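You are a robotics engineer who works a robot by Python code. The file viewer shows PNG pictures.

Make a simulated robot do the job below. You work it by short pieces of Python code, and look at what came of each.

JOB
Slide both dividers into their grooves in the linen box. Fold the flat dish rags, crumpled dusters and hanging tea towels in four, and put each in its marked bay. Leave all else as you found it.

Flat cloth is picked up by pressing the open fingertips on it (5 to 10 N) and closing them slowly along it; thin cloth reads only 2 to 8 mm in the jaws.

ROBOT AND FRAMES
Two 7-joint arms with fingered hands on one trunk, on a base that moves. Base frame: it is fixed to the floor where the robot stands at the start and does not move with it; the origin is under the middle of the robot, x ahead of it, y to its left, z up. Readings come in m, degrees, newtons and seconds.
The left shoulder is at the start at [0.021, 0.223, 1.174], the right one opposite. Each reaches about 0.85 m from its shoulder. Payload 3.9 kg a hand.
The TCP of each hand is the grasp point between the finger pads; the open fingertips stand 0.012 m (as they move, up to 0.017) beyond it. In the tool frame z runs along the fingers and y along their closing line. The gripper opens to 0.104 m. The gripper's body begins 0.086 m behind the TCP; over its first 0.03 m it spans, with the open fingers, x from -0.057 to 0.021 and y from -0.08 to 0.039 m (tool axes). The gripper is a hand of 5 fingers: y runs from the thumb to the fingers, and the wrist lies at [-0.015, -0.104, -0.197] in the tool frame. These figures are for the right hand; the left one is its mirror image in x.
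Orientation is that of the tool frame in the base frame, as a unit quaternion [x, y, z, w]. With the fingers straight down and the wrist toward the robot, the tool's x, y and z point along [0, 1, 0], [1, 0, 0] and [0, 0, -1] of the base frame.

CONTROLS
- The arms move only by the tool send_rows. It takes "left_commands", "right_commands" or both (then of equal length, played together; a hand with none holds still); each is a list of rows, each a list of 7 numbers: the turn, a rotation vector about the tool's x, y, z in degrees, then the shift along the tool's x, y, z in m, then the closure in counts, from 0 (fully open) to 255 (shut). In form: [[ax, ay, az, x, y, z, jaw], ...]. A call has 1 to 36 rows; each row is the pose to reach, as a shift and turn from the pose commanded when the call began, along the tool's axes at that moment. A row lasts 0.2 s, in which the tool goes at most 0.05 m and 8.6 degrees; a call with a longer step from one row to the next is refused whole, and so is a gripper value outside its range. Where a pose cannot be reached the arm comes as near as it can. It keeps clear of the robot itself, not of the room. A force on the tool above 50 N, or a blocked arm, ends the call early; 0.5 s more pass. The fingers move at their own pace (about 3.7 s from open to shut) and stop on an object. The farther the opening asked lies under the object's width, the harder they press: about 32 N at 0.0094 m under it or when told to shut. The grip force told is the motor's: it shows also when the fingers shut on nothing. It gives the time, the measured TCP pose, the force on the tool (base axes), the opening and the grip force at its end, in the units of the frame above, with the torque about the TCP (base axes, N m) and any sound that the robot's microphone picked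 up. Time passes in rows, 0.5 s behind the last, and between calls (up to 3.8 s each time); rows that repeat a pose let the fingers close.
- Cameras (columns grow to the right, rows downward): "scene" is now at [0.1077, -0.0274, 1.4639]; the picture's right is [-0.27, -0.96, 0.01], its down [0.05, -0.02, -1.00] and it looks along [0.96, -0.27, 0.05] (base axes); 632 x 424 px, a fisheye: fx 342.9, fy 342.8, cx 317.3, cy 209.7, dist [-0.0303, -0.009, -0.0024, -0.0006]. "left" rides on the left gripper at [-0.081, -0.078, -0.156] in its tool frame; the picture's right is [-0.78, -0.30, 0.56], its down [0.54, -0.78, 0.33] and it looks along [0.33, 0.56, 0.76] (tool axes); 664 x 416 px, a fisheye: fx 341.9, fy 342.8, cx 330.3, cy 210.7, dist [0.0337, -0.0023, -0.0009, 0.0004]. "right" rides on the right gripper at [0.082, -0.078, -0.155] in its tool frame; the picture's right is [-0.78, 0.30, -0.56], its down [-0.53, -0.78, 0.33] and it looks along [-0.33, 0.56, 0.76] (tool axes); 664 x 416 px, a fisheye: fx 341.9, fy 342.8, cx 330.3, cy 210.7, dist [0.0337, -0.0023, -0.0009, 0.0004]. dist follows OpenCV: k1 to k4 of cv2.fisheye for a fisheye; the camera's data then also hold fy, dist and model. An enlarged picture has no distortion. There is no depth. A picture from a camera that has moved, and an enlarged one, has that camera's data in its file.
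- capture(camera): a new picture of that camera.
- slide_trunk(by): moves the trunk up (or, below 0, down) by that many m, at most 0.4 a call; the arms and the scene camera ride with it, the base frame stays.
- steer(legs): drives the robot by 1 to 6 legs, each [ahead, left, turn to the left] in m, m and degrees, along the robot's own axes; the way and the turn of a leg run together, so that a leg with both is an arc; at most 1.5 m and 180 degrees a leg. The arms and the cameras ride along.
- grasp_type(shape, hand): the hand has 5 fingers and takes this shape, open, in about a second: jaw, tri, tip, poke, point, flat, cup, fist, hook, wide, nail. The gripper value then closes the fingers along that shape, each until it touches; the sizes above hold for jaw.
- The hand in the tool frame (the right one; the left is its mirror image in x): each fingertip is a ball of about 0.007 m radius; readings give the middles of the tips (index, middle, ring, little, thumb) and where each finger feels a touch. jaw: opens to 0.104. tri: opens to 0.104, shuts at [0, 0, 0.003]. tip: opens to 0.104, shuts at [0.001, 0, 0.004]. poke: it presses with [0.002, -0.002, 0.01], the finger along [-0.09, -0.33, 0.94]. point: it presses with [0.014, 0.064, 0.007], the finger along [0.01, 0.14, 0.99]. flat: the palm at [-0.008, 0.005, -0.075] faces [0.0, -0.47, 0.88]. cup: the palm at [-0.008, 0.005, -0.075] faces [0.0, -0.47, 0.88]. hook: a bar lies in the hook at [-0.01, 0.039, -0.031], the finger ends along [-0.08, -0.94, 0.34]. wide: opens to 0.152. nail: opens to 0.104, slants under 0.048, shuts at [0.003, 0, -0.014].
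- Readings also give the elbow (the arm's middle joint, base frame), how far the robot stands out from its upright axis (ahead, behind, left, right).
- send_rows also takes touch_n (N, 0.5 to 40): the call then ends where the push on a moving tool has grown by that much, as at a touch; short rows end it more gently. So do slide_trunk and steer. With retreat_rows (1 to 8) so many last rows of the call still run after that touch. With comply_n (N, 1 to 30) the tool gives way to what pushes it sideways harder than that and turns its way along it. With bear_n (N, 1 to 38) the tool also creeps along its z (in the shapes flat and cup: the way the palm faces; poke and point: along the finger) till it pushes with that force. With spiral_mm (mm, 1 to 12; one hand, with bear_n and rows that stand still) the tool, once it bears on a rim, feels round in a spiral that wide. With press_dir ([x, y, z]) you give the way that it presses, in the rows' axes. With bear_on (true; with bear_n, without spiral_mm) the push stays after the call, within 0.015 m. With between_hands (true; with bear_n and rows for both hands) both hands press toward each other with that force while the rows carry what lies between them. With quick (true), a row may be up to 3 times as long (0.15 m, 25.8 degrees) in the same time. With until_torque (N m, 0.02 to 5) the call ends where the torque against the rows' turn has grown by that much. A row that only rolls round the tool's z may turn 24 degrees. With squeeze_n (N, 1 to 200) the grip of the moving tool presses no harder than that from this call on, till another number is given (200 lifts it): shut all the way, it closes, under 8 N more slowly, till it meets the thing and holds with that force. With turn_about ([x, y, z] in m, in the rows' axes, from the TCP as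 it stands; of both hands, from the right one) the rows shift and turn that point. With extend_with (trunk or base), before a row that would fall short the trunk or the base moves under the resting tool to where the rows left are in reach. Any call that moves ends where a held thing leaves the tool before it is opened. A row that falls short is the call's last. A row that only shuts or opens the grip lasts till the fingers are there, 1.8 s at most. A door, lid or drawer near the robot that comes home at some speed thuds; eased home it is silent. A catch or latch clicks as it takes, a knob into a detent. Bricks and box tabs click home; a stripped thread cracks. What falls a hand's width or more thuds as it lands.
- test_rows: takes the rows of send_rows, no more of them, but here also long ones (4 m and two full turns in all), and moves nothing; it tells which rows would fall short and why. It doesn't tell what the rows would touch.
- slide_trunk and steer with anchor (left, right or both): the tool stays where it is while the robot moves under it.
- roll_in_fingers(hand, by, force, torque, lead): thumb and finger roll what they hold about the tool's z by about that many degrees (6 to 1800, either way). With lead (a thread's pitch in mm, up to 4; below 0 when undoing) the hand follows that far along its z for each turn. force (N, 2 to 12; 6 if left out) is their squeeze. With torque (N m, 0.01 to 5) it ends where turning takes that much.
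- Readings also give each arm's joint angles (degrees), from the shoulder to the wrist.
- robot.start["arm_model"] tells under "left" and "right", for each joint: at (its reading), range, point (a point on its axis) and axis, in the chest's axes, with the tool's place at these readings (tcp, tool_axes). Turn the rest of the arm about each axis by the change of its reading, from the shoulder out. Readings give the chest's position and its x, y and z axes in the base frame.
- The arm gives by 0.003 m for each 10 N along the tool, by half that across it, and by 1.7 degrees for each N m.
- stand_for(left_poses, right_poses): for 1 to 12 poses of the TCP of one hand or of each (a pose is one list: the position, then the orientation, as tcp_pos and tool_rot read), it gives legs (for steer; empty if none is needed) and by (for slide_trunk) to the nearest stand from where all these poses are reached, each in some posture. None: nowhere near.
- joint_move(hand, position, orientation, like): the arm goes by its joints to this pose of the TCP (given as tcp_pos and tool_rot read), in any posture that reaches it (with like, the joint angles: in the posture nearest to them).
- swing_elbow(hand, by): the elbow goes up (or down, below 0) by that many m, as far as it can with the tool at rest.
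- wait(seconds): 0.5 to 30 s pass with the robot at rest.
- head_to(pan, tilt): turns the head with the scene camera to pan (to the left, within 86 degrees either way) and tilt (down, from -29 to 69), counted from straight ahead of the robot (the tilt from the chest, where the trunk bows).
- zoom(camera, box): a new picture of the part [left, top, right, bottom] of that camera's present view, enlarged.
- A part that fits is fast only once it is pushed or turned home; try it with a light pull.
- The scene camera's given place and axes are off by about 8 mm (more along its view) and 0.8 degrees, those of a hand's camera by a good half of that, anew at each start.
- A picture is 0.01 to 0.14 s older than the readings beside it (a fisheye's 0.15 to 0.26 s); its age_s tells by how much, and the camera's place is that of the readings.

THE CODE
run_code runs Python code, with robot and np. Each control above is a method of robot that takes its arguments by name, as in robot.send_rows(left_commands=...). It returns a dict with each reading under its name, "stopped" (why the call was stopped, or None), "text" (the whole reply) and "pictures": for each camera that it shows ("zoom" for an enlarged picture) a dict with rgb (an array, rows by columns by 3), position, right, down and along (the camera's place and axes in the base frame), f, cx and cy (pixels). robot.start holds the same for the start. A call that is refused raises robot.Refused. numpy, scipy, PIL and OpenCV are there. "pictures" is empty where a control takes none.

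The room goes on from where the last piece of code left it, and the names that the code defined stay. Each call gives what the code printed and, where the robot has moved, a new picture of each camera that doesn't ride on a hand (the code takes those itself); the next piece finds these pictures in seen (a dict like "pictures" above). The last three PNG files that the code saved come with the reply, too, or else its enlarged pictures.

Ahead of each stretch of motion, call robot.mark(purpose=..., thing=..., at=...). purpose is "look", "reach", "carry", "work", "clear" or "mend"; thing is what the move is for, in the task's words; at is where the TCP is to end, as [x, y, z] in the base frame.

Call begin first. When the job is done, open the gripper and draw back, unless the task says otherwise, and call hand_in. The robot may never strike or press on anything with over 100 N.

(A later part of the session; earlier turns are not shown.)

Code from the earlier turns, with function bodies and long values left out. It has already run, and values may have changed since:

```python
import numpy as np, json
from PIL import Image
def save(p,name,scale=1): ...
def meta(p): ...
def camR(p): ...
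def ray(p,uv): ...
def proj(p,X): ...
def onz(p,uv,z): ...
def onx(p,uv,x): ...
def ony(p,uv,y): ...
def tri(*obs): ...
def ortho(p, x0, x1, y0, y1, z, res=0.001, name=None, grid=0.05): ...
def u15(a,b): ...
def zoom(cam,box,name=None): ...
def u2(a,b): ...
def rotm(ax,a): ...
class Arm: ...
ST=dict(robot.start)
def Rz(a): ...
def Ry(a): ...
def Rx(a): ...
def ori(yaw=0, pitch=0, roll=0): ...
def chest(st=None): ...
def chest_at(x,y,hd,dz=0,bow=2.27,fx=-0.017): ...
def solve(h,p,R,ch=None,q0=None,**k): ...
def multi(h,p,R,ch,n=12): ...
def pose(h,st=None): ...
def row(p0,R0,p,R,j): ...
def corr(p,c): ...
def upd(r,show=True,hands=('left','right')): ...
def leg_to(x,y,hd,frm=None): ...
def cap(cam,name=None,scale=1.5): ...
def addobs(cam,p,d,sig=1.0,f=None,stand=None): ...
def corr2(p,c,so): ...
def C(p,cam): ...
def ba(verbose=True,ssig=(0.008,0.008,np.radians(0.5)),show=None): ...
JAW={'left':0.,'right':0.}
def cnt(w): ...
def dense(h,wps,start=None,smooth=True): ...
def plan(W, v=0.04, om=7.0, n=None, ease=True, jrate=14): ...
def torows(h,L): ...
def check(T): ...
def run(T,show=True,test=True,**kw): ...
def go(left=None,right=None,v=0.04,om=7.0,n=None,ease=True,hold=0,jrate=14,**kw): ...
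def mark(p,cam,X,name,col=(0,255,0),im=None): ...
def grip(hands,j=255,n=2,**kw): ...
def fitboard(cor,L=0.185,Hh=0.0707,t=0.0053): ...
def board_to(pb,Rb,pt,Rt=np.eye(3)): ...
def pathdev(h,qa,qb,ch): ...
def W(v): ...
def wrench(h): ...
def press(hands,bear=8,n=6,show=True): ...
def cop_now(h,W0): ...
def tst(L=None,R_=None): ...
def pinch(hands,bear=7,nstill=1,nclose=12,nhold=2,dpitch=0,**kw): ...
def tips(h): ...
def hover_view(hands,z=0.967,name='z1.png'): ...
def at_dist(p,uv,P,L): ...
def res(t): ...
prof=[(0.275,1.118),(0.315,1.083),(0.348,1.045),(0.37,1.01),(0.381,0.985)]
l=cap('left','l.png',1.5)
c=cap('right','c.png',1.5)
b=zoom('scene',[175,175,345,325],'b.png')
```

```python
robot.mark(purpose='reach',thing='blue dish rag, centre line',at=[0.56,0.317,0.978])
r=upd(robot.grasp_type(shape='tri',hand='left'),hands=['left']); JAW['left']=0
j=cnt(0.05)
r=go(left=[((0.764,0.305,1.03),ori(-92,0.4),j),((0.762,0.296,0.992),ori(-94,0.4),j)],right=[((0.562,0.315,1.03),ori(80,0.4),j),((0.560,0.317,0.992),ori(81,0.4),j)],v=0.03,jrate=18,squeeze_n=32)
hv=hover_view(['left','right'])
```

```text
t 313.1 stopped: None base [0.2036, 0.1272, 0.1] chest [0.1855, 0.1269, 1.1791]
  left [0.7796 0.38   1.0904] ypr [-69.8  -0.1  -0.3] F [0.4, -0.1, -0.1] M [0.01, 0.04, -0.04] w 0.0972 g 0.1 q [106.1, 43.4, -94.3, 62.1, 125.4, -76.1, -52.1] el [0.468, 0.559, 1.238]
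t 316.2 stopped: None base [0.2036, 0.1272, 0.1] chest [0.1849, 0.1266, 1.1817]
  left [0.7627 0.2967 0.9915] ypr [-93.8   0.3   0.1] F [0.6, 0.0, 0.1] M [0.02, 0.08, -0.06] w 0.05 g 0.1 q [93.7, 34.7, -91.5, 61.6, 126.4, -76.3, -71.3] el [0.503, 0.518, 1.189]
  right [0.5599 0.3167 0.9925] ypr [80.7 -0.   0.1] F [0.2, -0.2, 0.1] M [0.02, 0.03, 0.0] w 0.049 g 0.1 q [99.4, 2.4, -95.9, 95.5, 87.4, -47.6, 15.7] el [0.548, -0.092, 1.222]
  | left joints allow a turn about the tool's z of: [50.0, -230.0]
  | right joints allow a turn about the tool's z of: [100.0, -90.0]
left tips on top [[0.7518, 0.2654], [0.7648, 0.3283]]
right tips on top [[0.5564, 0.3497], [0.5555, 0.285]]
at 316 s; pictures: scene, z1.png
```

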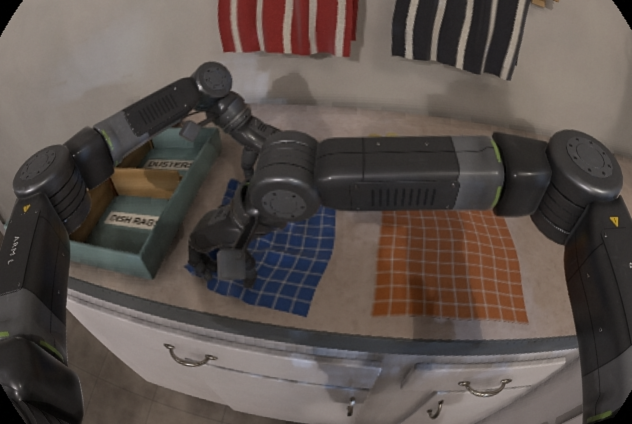

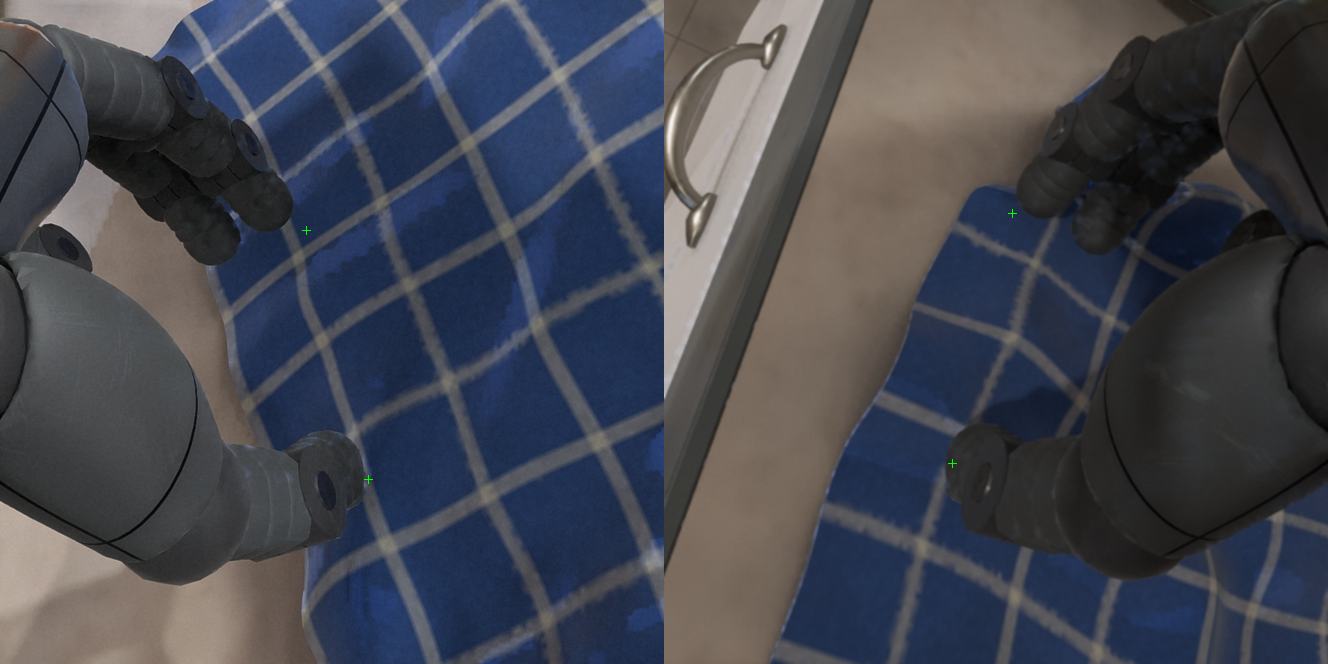

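```python
robot.mark(purpose='work',thing='blue dish rag, first fold',at=[0.56,0.317,0.978])
cp=press(['left','right'],bear=7,n=7)
```

```text
t 318.2 stopped: None base [0.2036, 0.1272, 0.1] chest [0.1833, 0.1258, 1.1819]
  left [0.7627 0.2957 0.9782] ypr [-93.8   0.4   0.4] F [-0.4, -0.4, 8.2] M [0.26, 0.05, -0.02] w 0.05 g 0.1 q [92.0, 34.6, -91.2, 61.3, 125.7, -75.3, -72.2] el [0.504, 0.517, 1.181]
  right [0.5596 0.3177 0.9781] ypr [80.7  0.3  0. ] F [0.5, -0.6, 9.2] M [-0.08, 0.04, 0.0] w 0.0502 g 0.1 q [97.8, 2.2, -97.0, 95.2, 85.4, -46.3, 16.1] el [0.549, -0.091, 1.212]
  | left_mean force: [0.38, -0.09, 2.45]
  | right_mean force: [0.26, -0.38, 2.84]
  | left joints allow a turn about the tool's z of: [50.0, -230.0]
  | right joints allow a turn about the tool's z of: [100.0, -90.0]
left F [-1.  -0.4  8.1] centre of pressure (tool x,y) [ 0.0017 -0.0298] tips [[-0.0088, 0.0319, 0.0049], [0.0085, 0.0318, 0.004], [0.0253, -0.0086, -0.0547], [0.0367, -0.008, -0.0624], [-0.0007, -0.0327, 0.0042]]
right F [ 0.3 -0.4  9.1] centre of pressure (tool x,y) [-0.0007 -0.011 ] tips [[0.0093, 0.0309, 0.0036], [-0.0089, 0.0325, 0.0044], [-0.0254, -0.007, -0.0559], [-0.0357, -0.0084, -0.0625], [-0.0002, -0.0328, 0.0031]]
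at 318 s; pictures: scene
```

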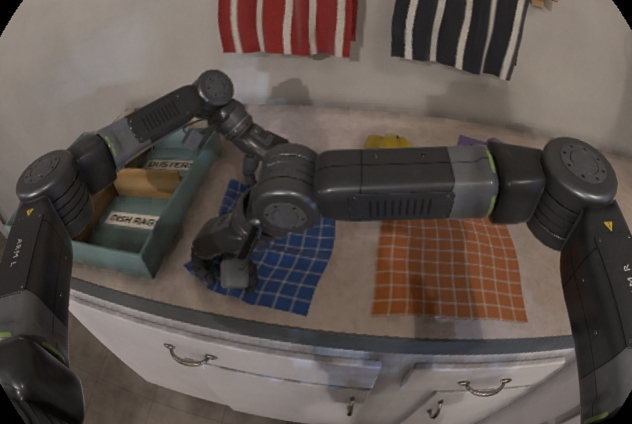

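```python
r=pinch(['left','right'],bear=7,nstill=2,nclose=10,nhold=2,dpitch={'left':-1.1,'right':-0.3})
a=zoom('left',[280,120,560,400]); c=zoom('right',[110,120,390,400]); Image.fromarray(np.hstack([a['rgb'],c['rgb']])).save('z1.png')
b=zoom('scene',[175,175,345,325],'b.png')
```

```text
t 324.7 stopped: None base [0.2036, 0.1272, 0.1] chest [0.1838, 0.1258, 1.1818]
  left [0.7635 0.295  0.9766] ypr [-93.7  -0.6   0.2] F [0.6, -2.0, 6.7] M [-0.08, 0.16, -0.03] w 0.0022 g 32.2 q [92.1, 34.2, -91.3, 61.2, 124.9, -75.4, -71.5] el [0.505, 0.515, 1.181]
  right [0.5591 0.3171 0.9774] ypr [80.8  0.3  0.3] F [-1.3, -0.4, 6.5] M [0.05, 0.01, -0.03] w 0.0052 g 32.1 q [97.6, 2.2, -96.9, 95.3, 85.4, -46.5, 16.0] el [0.549, -0.091, 1.211]
  | left_mean force: [0.64, -0.58, 6.82]
  | left_touch: [[-0.0128, 0.0086, 0.0106], -, -, -, -]
  | right_mean force: [0.39, 0.1, 6.72]
  | left joints allow a turn about the tool's z of: [50.0, -230.0]
  | right joints allow a turn about the tool's z of: [100.0, -90.0]
left tips [-0.0146, 0.0069, 0.0024] [-0.0043, 0.0044, -0.0011]
right tips [0.004, 0.0097, 0.0026] [-0.0023, -0.0001, -0.0005]
at 325 s; pictures: scene, z1.png, b.png
```

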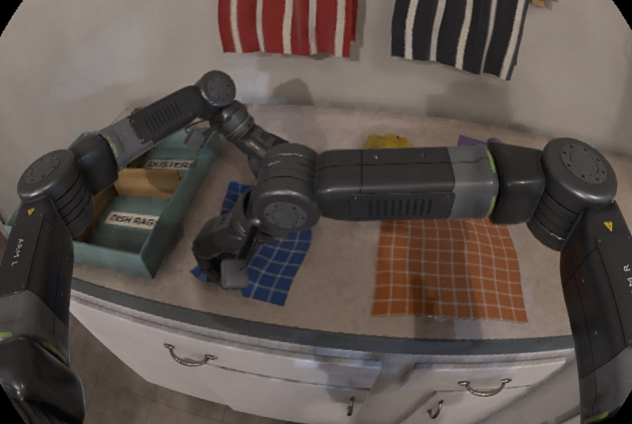

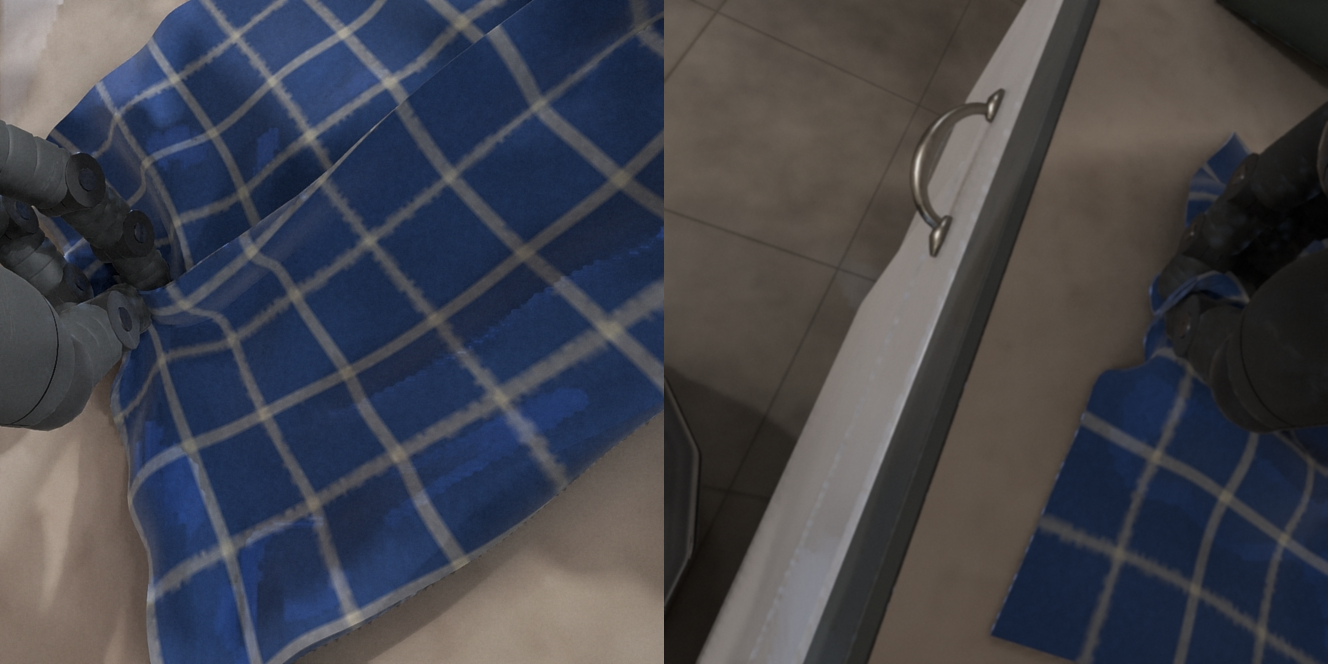

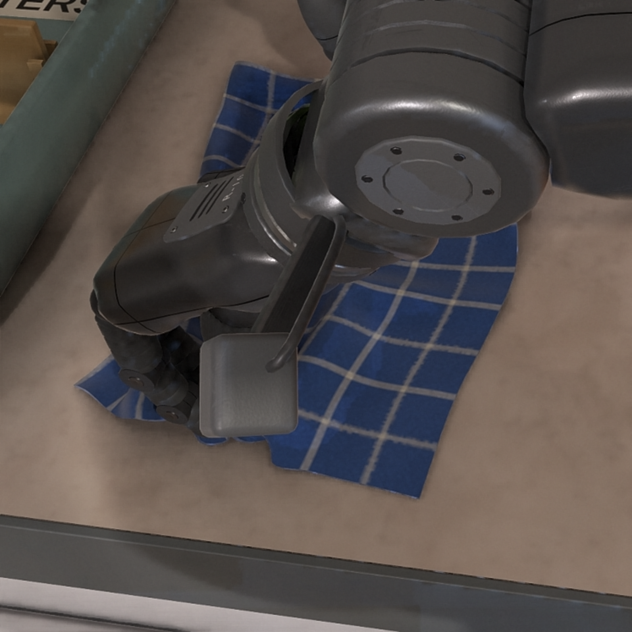

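```python
r=go(left=[((0.766,0.296,1.03),ori(-92)),((0.777,0.30,1.125),ori(-90))],right=[((0.561,0.314,1.03),ori(84)),((0.570,0.30,1.125),ori(90))],v=0.025,hold=2)
l=zoom('left',[290,110,664,400],'l.png'); c=zoom('right',[100,150,400,416],'c.png'); b=zoom('scene',[190,140,360,330],'b.png')
```

```text
t 326.6 stopped: stopped in row 4 (left hand): the held thing left the tool; the commanded pose is now the measured one base [0.2036, 0.1272, 0.1] chest [0.185, 0.1263, 1.1817]
  left [0.7654 0.2969 1.0311] ypr [-92.3  -0.2   0.1] F [-0.1, -0.3, -0.1] M [0.03, 0.06, -0.05] w 0.0 g 31.9 q [96.4, 34.3, -88.6, 60.9, 124.8, -79.8, -67.1] el [0.504, 0.516, 1.203]
  right [0.5624 0.3131 1.0318] ypr [84.3 -0.2 -0. ] F [0.8, -0.2, -0.1] M [0.02, 0.02, -0.02] w 0.0043 g 31.6 q [100.8, 3.1, -90.5, 93.6, 94.1, -52.8, 7.7] el [0.547, -0.096, 1.231]
  | left joints allow a turn about the tool's z of: [40.0, -220.0]
  | right joints allow a turn about the tool's z of: [100.0, -80.0]
  | stopped in row 4 (left hand): the held thing left the tool; the commanded pose is now the measured one
at 327 s; pictures: scene, l.png, c.png, b.png
```

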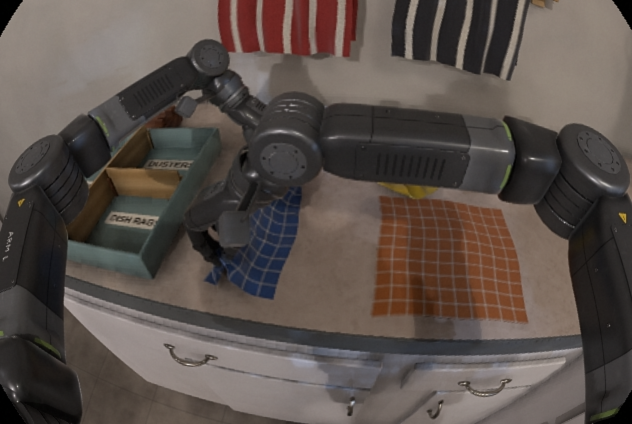

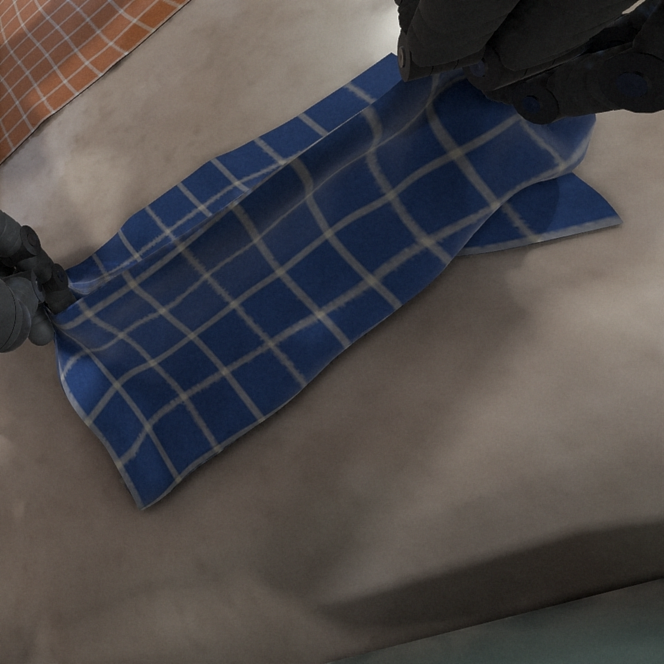

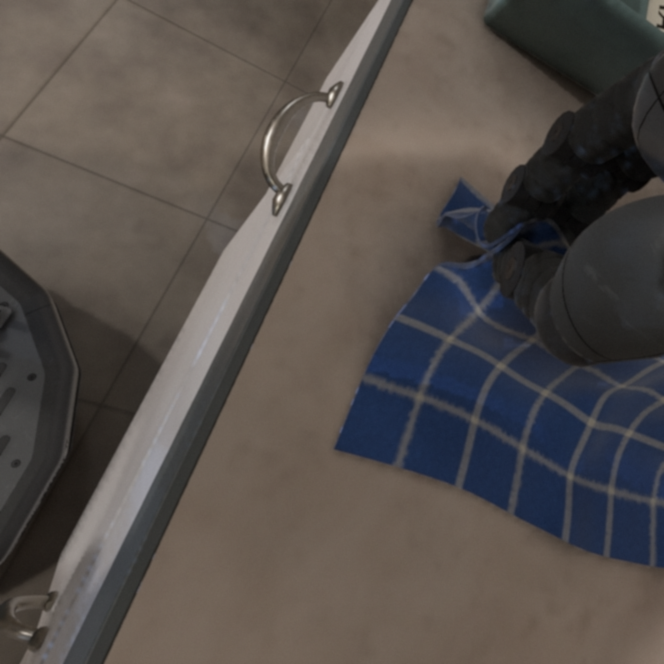

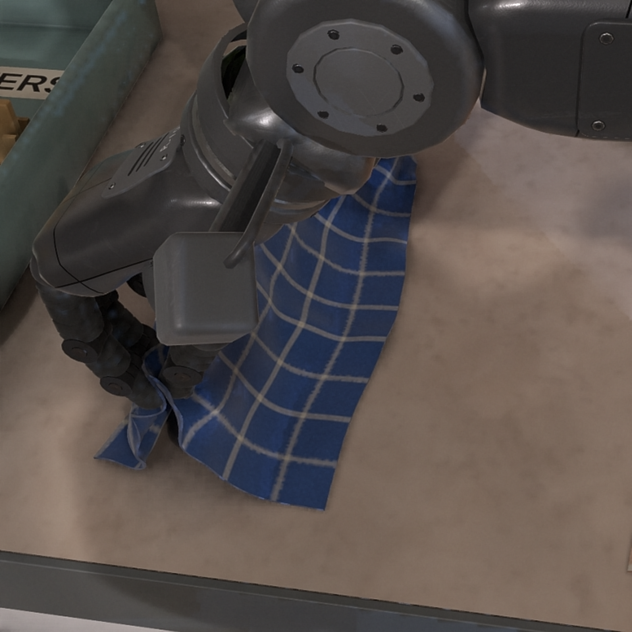

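```python
l=zoom('left',[250,190,450,390],'l.png'); print(ST['left_fingertips'],ST['right_fingertips']); l1=cap('left','l1.png',1.5)
```

```text
[[-0.0055, -0.0017, -0.0005], [0.0104, -0.0083, -0.0047], [0.026, -0.0048, -0.0649], [0.0376, -0.0043, -0.0702], [0.0001, 0.0217, -0.0114]] [[0.0058, 0.0093, 0.003], [-0.0111, 0.0073, 0.0018], [-0.0246, -0.0044, -0.065], [-0.0374, -0.0049, -0.0715], [-0.0008, -0.0002, -0.0001]]
at 327 s; pictures: l.png, l1.png
```

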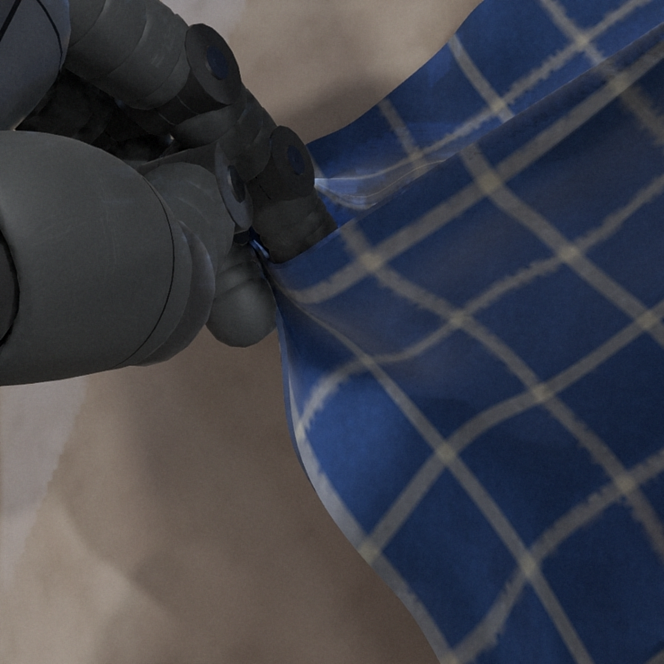

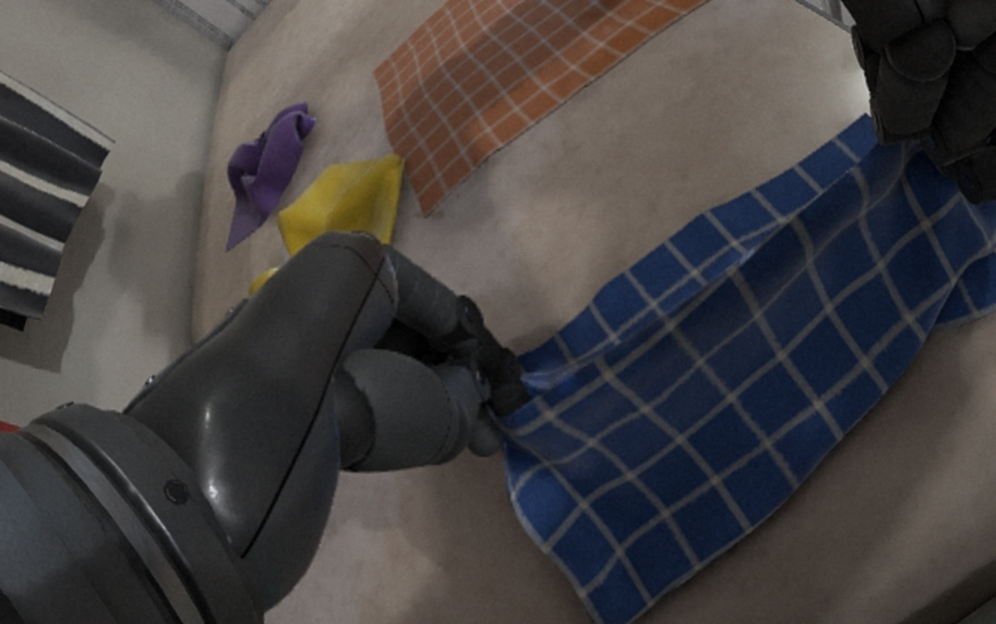

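```python
r=go(left=[((0.774,0.30,1.12),ori(-90))],right=[((0.570,0.30,1.12),ori(90))],v=0.025,hold=2)
print(ST['left_fingertips'],ST['right_fingertips'])
l=zoom('left',[290,110,664,400],'l.png'); c=zoom('right',[100,150,400,416],'c.png'); b=zoom('scene',[190,140,360,330],'b.png')
```

```text
t 328.5 stopped: None base [0.2036, 0.1272, 0.1] chest [0.1852, 0.1265, 1.1822]
  left [0.7739 0.3003 1.1203] ypr [-90.    0.1  -0.1] F [-0.6, -0.3, -0.4] M [0.0, 0.01, -0.03] w 0.0 g 31.7 q [104.6, 30.5, -87.3, 52.4, 126.9, -88.1, -63.8] el [0.5081, 0.497, 1.246]
  right [0.5701 0.3001 1.1199] ypr [89.8 -0.2  0.2] F [0.9, -0.1, -0.3] M [0.03, 0.02, -0.03] w 0.0042 g 31.7 q [105.5, 3.8, -81.2, 87.3, 106.2, -63.2, -4.6] el [0.541, -0.1, 1.262]
  | left_mean force: [-0.54, -0.28, -0.21]
  | right_mean force: [0.92, -0.32, -0.18]
  | left joints allow a turn about the tool's z of: [30.0, -200.0]
  | right joints allow a turn about the tool's z of: [100.0, -70.0]
[[-0.0055, -0.0017, -0.0005], [0.0104, -0.0083, -0.0047], [0.026, -0.0048, -0.0649], [0.0376, -0.0043, -0.0702], [0.0001, 0.0217, -0.0114]] [[0.0066, 0.0095, 0.0031], [-0.0111, 0.0073, 0.0018], [-0.0246, -0.0044, -0.065], [-0.0374, -0.0049, -0.0715], [-0.0008, -0.0002, -0.0001]]
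at 329 s; pictures: scene, l.png, c.png, b.png
```

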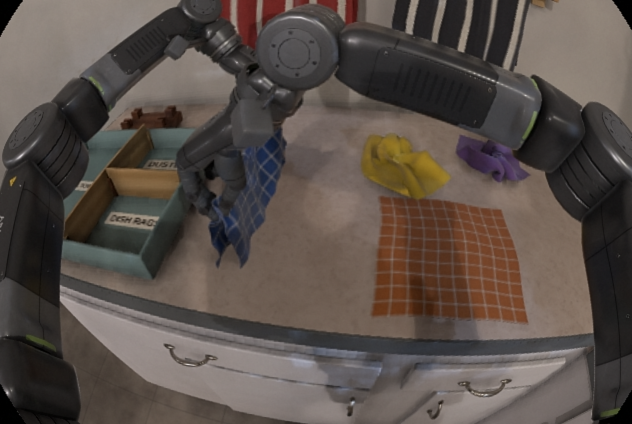

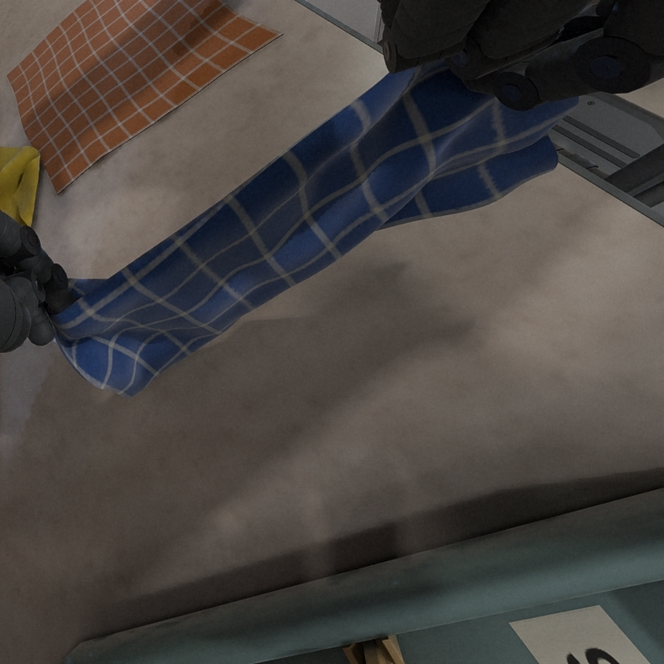

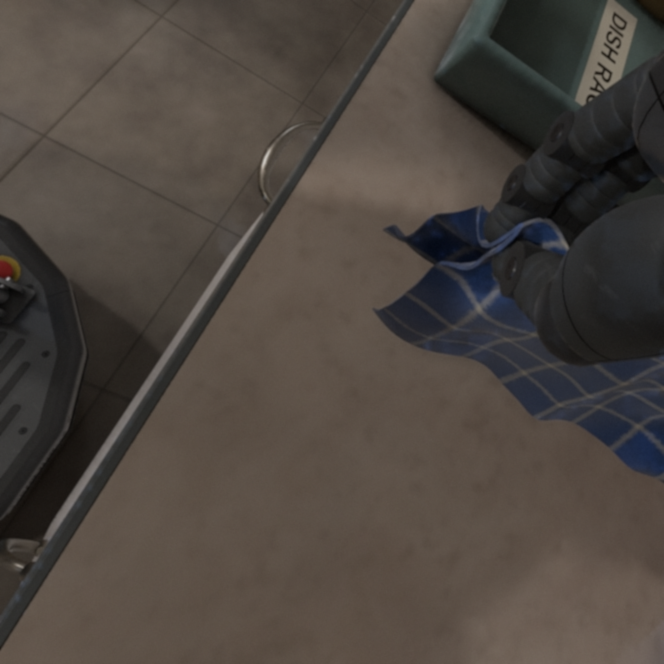

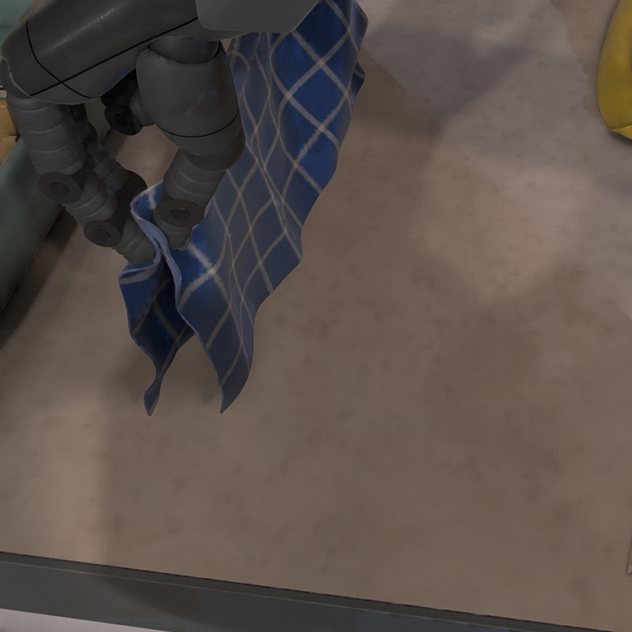

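```python
B=C(b,'scene');L=C(l,'left');Rr=C(c,'right')
print('near left corner',tri((B,(150,416)),(Rr,(384,230))),tri((B,(150,416)),(L,(556,166))))
print('near right corner',tri((B,(221,413)),(Rr,(373,309))))
print('wave',tri((B,(301,258)),(Rr,(640,473))), tri((B,(255,316)),(Rr,(533,418))))
l2=zoom('left',[320,230,440,350],'l.png'); l3=zoom('left',[400,180,560,340],'l3.png'); b2=zoom('scene',[220,110,310,250],'b.png')
```

```text
near left corner (array([0.5424, 0.3167, 1.0367]), [0.0011, 0.0011]) (array([0.5468, 0.3232, 1.0276]), [0.0036, 0.0036])
near right corner (array([0.5564, 0.2896, 1.0244]), [0.0011, 0.0011])
wave (array([0.6461, 0.2655, 1.0714]), [0.0264, 0.0264]) (array([0.6719, 0.3015, 0.9713]), [0.0176, 0.0176])
at 330 s; pictures: l.png, l3.png, b.png
```

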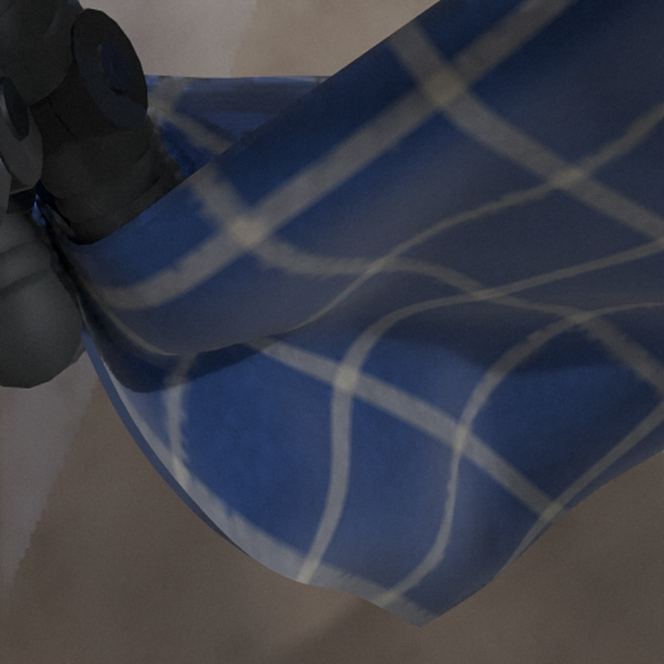

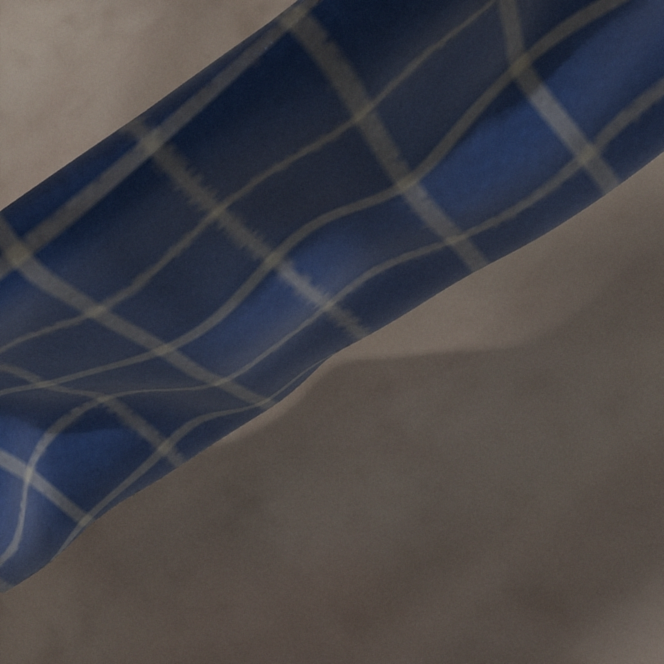

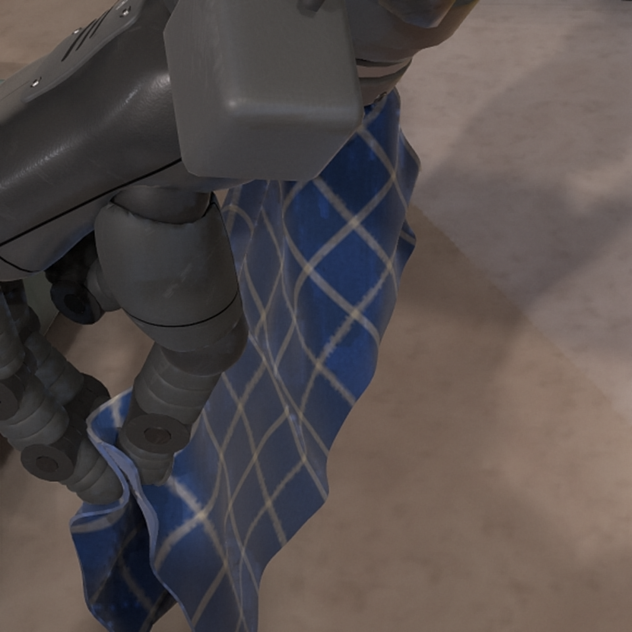

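```python
def both(pts,xl,xr,yl=-90,yr=90,**kw):
    return go(left=[((xl,y,z),ori(yl)) for y,z in pts],right=[((xr,y,z),ori(yr)) for y,z in pts],**kw)
r=both([(0.22,1.10),(0.165,1.072)],0.774,0.570,v=0.03,hold=1)
r=both([(0.185,1.055),(0.22,1.046),(0.255,1.038),(0.28,1.028)],0.774,0.570,v=0.035)
l=zoom('left',[290,110,664,400],'l.png'); c=zoom('right',[100,150,400,416],'c.png'); b=zoom('scene',[210,140,380,330],'b.png')
```

```text
t 332.6 stopped: None base [0.2036, 0.1272, 0.1] chest [0.1853, 0.125, 1.1817]
  left [0.774  0.1648 1.0715] ypr [-90.   -0.   -0.1] F [-0.3, -0.4, 0.0] M [0.06, 0.01, -0.04] w 0.0 g 32.1 q [100.1, 18.7, -88.1, 55.5, 123.5, -75.7, -54.5] el [0.536, 0.434, 1.227]
  right [0.5708 0.1652 1.0715] ypr [90.3  0.3 -0.2] F [0.5, 0.0, -0.2] M [0.0, 0.01, -0.03] w 0.0042 g 32.1 q [98.8, 27.6, -81.7, 108.0, 105.1, -62.0, -9.8] el [0.52, -0.233, 1.219]
  | left joints allow a turn about the tool's z of: [30.0, -190.0]
  | right joints allow a turn about the tool's z of: [190.0, -160.0]
t 335.1 stopped: None base [0.2036, 0.1272, 0.1] chest [0.1853, 0.1263, 1.1816]
  left [0.7745 0.2804 1.0283] ypr [-90.   -0.1   0.5] F [-0.3, -0.6, -0.2] M [0.05, 0.07, -0.04] w 0.0 g 31.8 q [95.6, 32.2, -87.5, 59.9, 123.1, -77.9, -64.4] el [0.51, 0.506, 1.2]
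  right [0.5701 0.2809 1.0274] ypr [89.8 -0.2  0.2] F [1.2, -0.3, -0.1] M [0.03, 0.04, -0.01] w 0.0042 g 32.5 q [96.5, 8.1, -86.9, 95.2, 96.7, -56.5, -3.0] el [0.549, -0.125, 1.208]
  | left joints allow a turn about the tool's z of: [40.0, -210.0]
  | right joints allow a turn about the tool's z of: [130.0, -90.0]
at 335 s; pictures: scene, l.png, c.png, b.png
```

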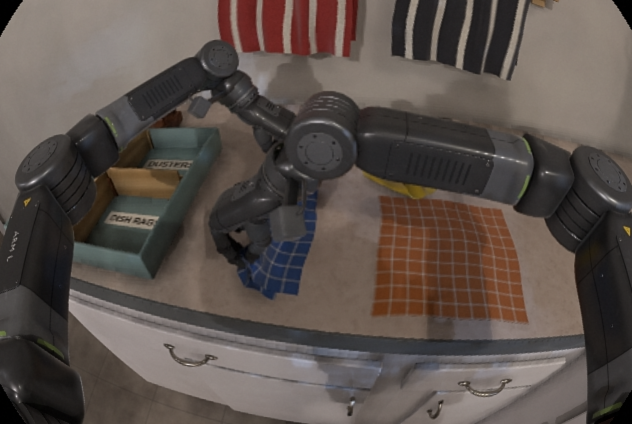

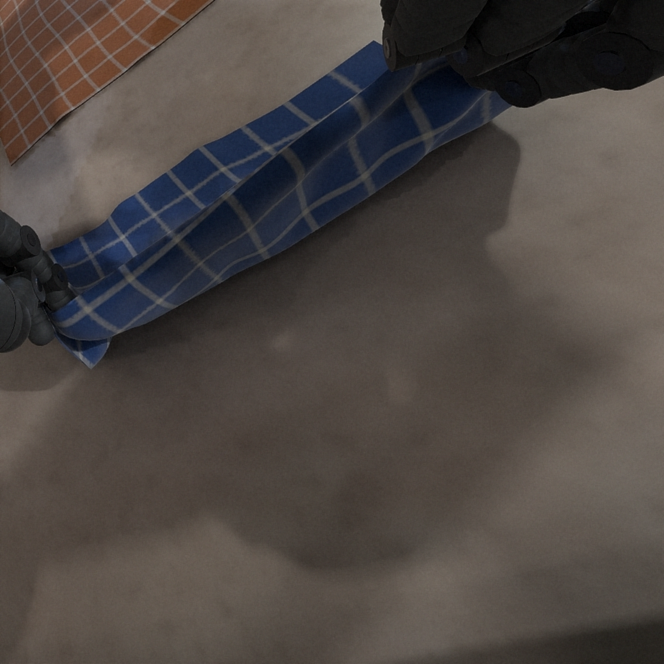

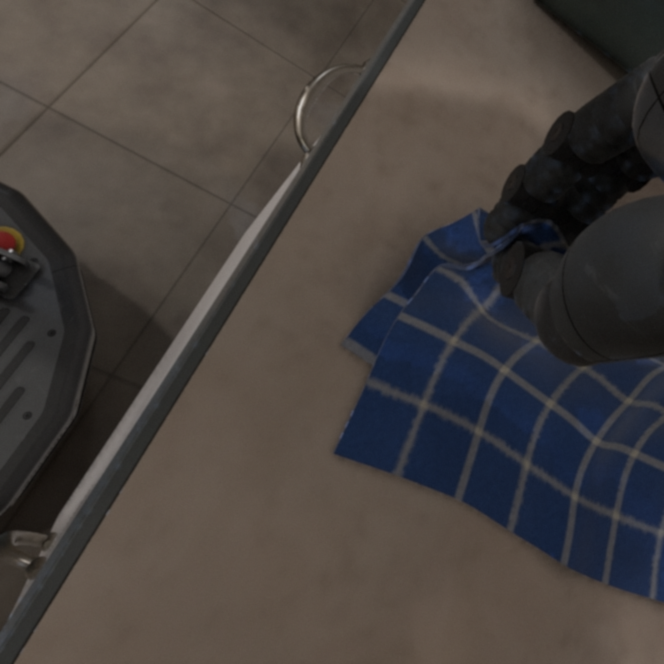

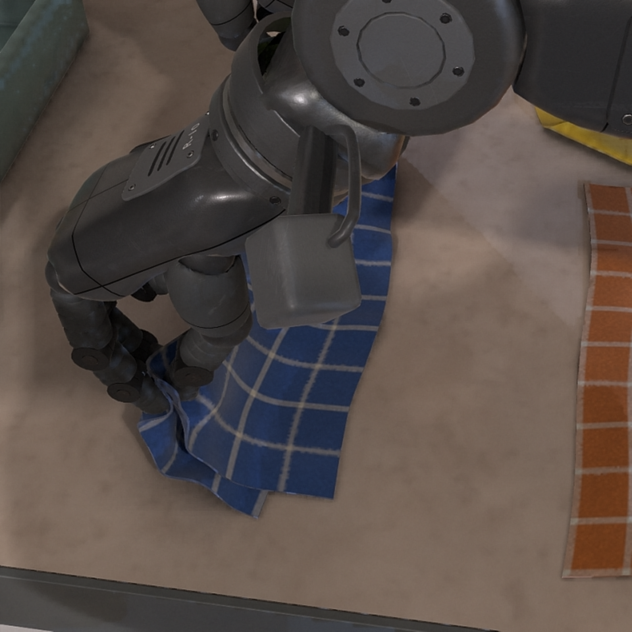

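```python
l2=zoom('left',[310,220,420,330],'l.png'); print(onz(C(l,'left'),(90,367),0.968))
```

```text
[0.7939 0.2973 0.968 ]
at 335 s; pictures: l.png
```

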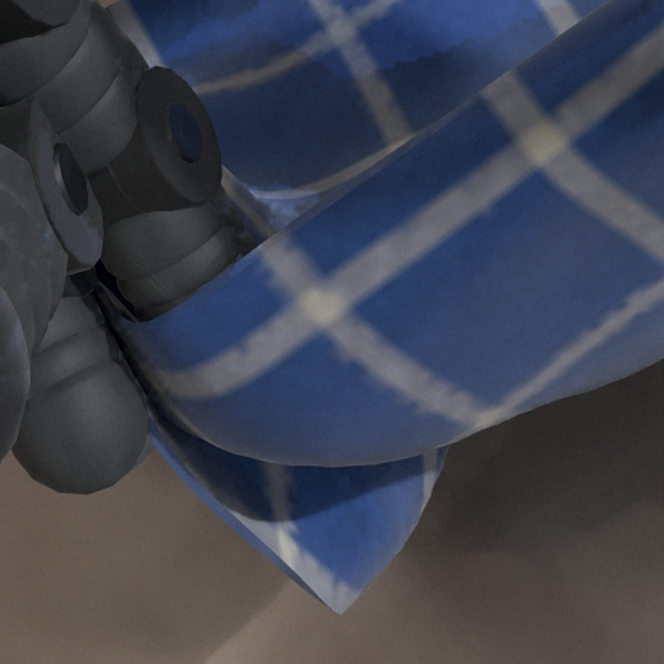

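```python
pts=[(0.305,1.014,10),(0.328,0.998,20),(0.342,0.988,25)]
print(tst([((0.774,y,z),ori(-90,p)) for y,z,p in pts],[((0.570,y,z),ori(90,-p)) for y,z,p in pts]))
r=go(left=[((0.774,y,z),ori(-90,p)) for y,z,p in pts],right=[((0.570,y,z),ori(90,-p)) for y,z,p in pts],v=0.025)
l=zoom('left',[290,110,664,400],'l.png'); c=zoom('right',[100,150,400,416],'c.png'); b=zoom('scene',[190,140,360,330],'b.png')
```

```text
every row is in reach
t 336.7 stopped: None base [0.2036, 0.1272, 0.1] chest [0.1849, 0.1277, 1.1826]
  left [0.7736 0.3412 0.9876] ypr [-90.   25.1  -0.3] F [-0.7, -0.4, -0.2] M [0.0, 0.01, -0.02] w 0.0 g 31.9 q [81.0, 39.0, -77.3, 47.7, 141.8, -82.5, -87.5] el [0.485, 0.539, 1.136]
  right [0.57   0.3415 0.9886] ypr [ 90.1 -24.8  -0.2] F [0.8, 0.0, -0.2] M [0.0, -0.04, -0.01] w 0.0039 g 31.7 q [98.4, -19.4, -91.9, 63.3, 98.6, -76.9, -7.8] el [0.523, 0.029, 1.215]
  | left joints allow a turn about the tool's z of: [20.0, -220.0]
  | right joints allow a turn about the tool's z of: [50.0, -10.0]
at 337 s; pictures: scene, l.png, c.png, b.png
```

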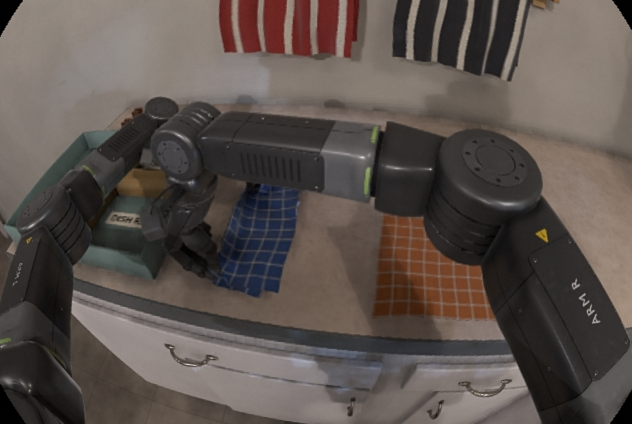

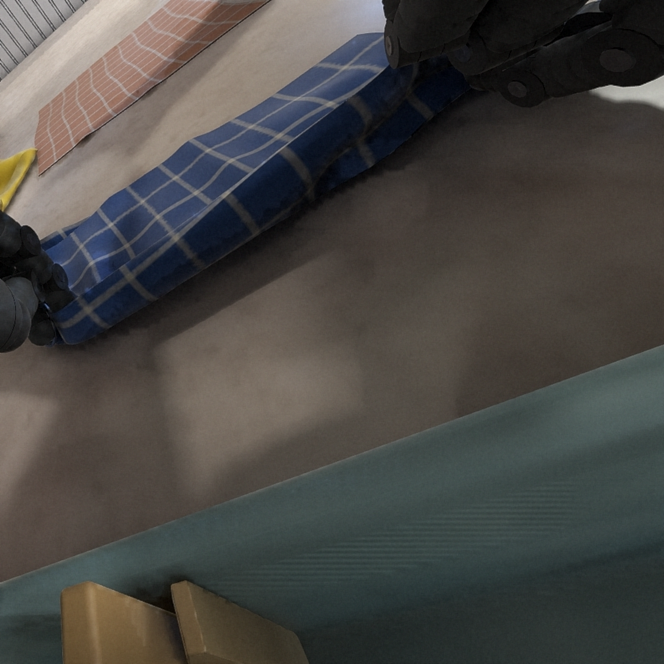

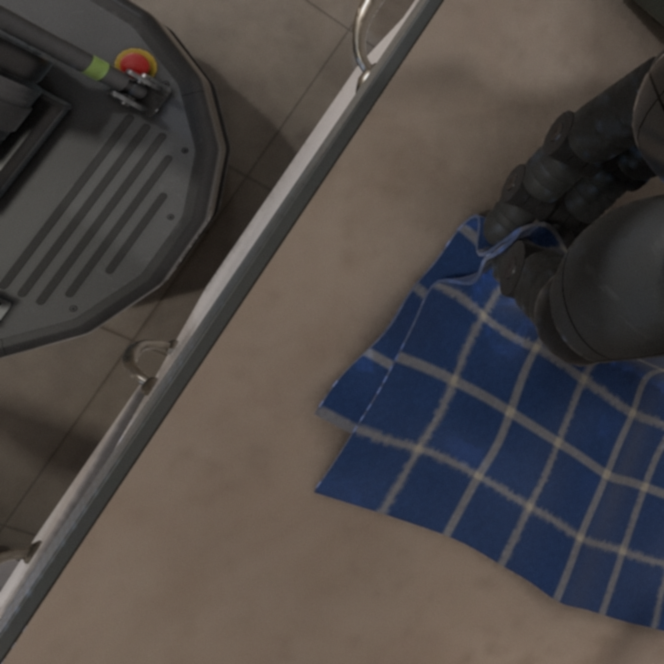

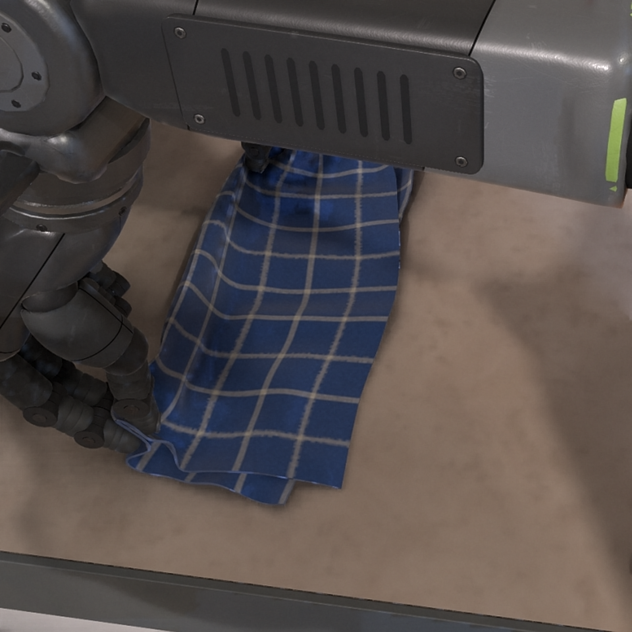

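```python
robot.mark(purpose='clear',thing='blue dish rag',at=[0.60,0.25,1.08])
j=cnt(0.03)
r=go(left=[((0.774,0.343,0.991),ori(-90,25),j)],right=[((0.570,0.343,0.991),ori(90,-25),j)],n=6,ease=False,hold=1,squeeze_n=15)
print(ST['left_fingertips'])
r=go(left=[((0.774,0.355,1.025),ori(-90,20),j)],right=[((0.570,0.355,1.025),ori(90,-20),j)],v=0.02)
l=zoom('left',[290,110,664,400],'l.png'); c=zoom('right',[100,150,400,416],'c.png'); b=zoom('scene',[190,140,360,330],'b.png')
```

```text
t 339.4 stopped: None base [0.2036, 0.1272, 0.1] chest [0.1849, 0.1278, 1.1826]
  left [0.7741 0.3441 0.9915] ypr [-89.7  25.    0.2] F [0.1, -0.3, 0.1] M [0.04, 0.0, -0.04] w 0.0092 g 0.2 q [81.2, 39.8, -77.0, 48.7, 141.6, -82.0, -87.1] el [0.483, 0.542, 1.137]
  right [0.5697 0.3432 0.9911] ypr [ 90.1 -24.8  -0.2] F [0.0, -0.2, -0.2] M [0.01, -0.02, -0.02] w 0.0307 g 0.0 q [98.6, -19.7, -91.6, 63.0, 98.7, -77.1, -7.9] el [0.522, 0.031, 1.216]
  | left joints allow a turn about the tool's z of: [20.0, -220.0]
  | right joints allow a turn about the tool's z of: [50.0, -10.0]
[[-0.0081, 0.003, -0.0005], [0.0101, -0.0049, -0.0067], [0.025, -0.0066, -0.0547], [0.0357, -0.0081, -0.0621], [-0.0018, 0.0201, -0.0116]]
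t 340.9 stopped: None base [0.2036, 0.1272, 0.1] chest [0.185, 0.1278, 1.1826]
  left [0.7739 0.3548 1.0245] ypr [-90.   19.9  -0.1] F [0.3, -0.1, 0.1] M [0.02, 0.02, -0.06] w 0.01 g 0.0 q [86.5, 40.0, -78.0, 49.4, 137.4, -84.8, -82.1] el [0.485, 0.543, 1.161]
  right [0.5702 0.3545 1.0243] ypr [ 89.8 -20.1   0.1] F [0.0, -0.1, -0.3] M [0.01, -0.02, -0.03] w 0.0307 g 0.1 q [100.3, -18.6, -87.4, 63.4, 99.3, -76.6, -7.6] el [0.523, 0.025, 1.227]
  | left joints allow a turn about the tool's z of: [20.0, -220.0]
  | right joints allow a turn about the tool's z of: [40.0, -20.0]
at 341 s; pictures: scene, l.png, c.png, b.png
```

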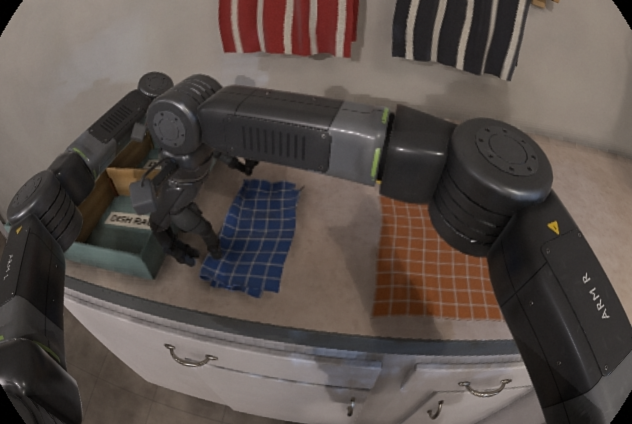

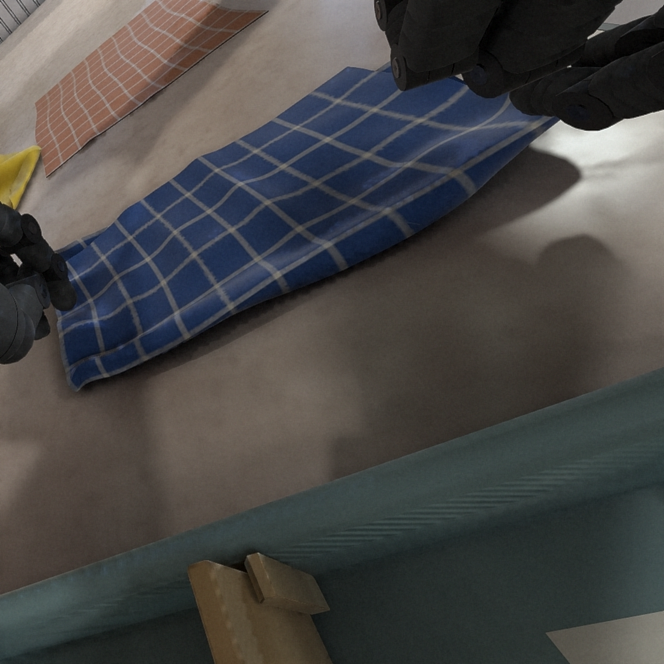

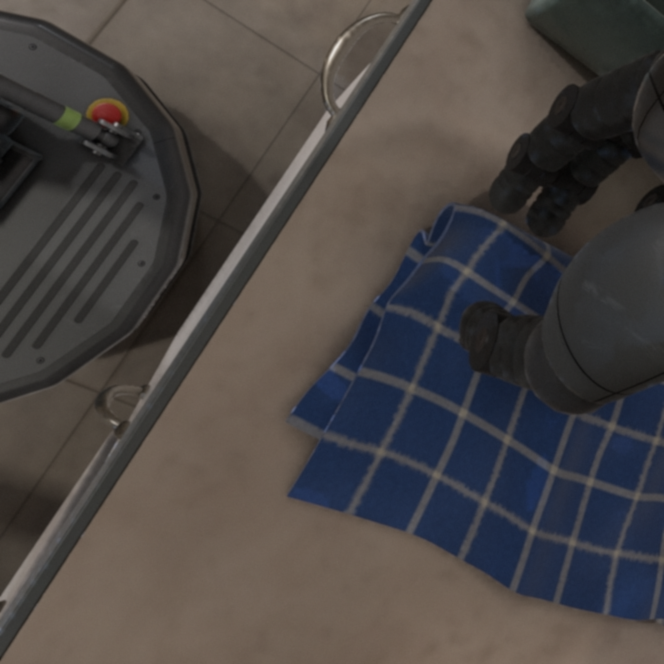

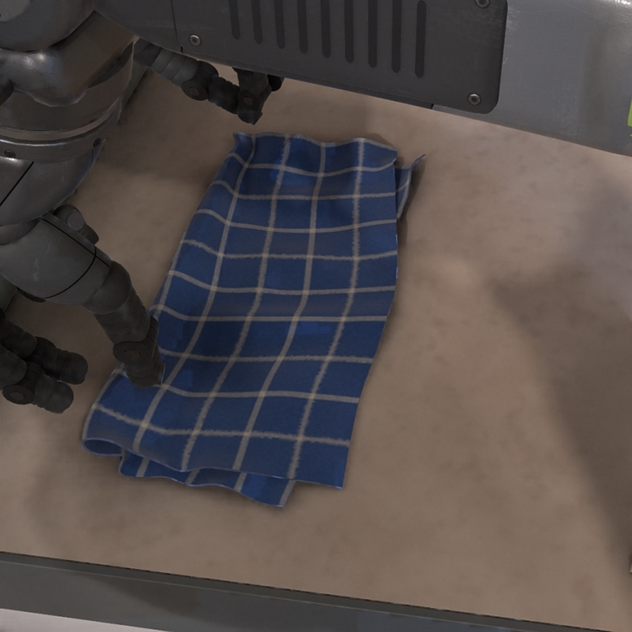

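```python
o1=ortho(C(b,'scene'),0.52,0.82,0.16,0.44,0.973,res=0.0004,name='o.png')
o2=ortho(C(c,'right'),0.52,0.82,0.16,0.44,0.973,res=0.0004,name='o2.png')
o3=ortho(C(l,'left'),0.52,0.82,0.16,0.44,0.973,res=0.0004,name='o3.png')
```

```text
at 341 s; pictures: o.png, o2.png, o3.png
```

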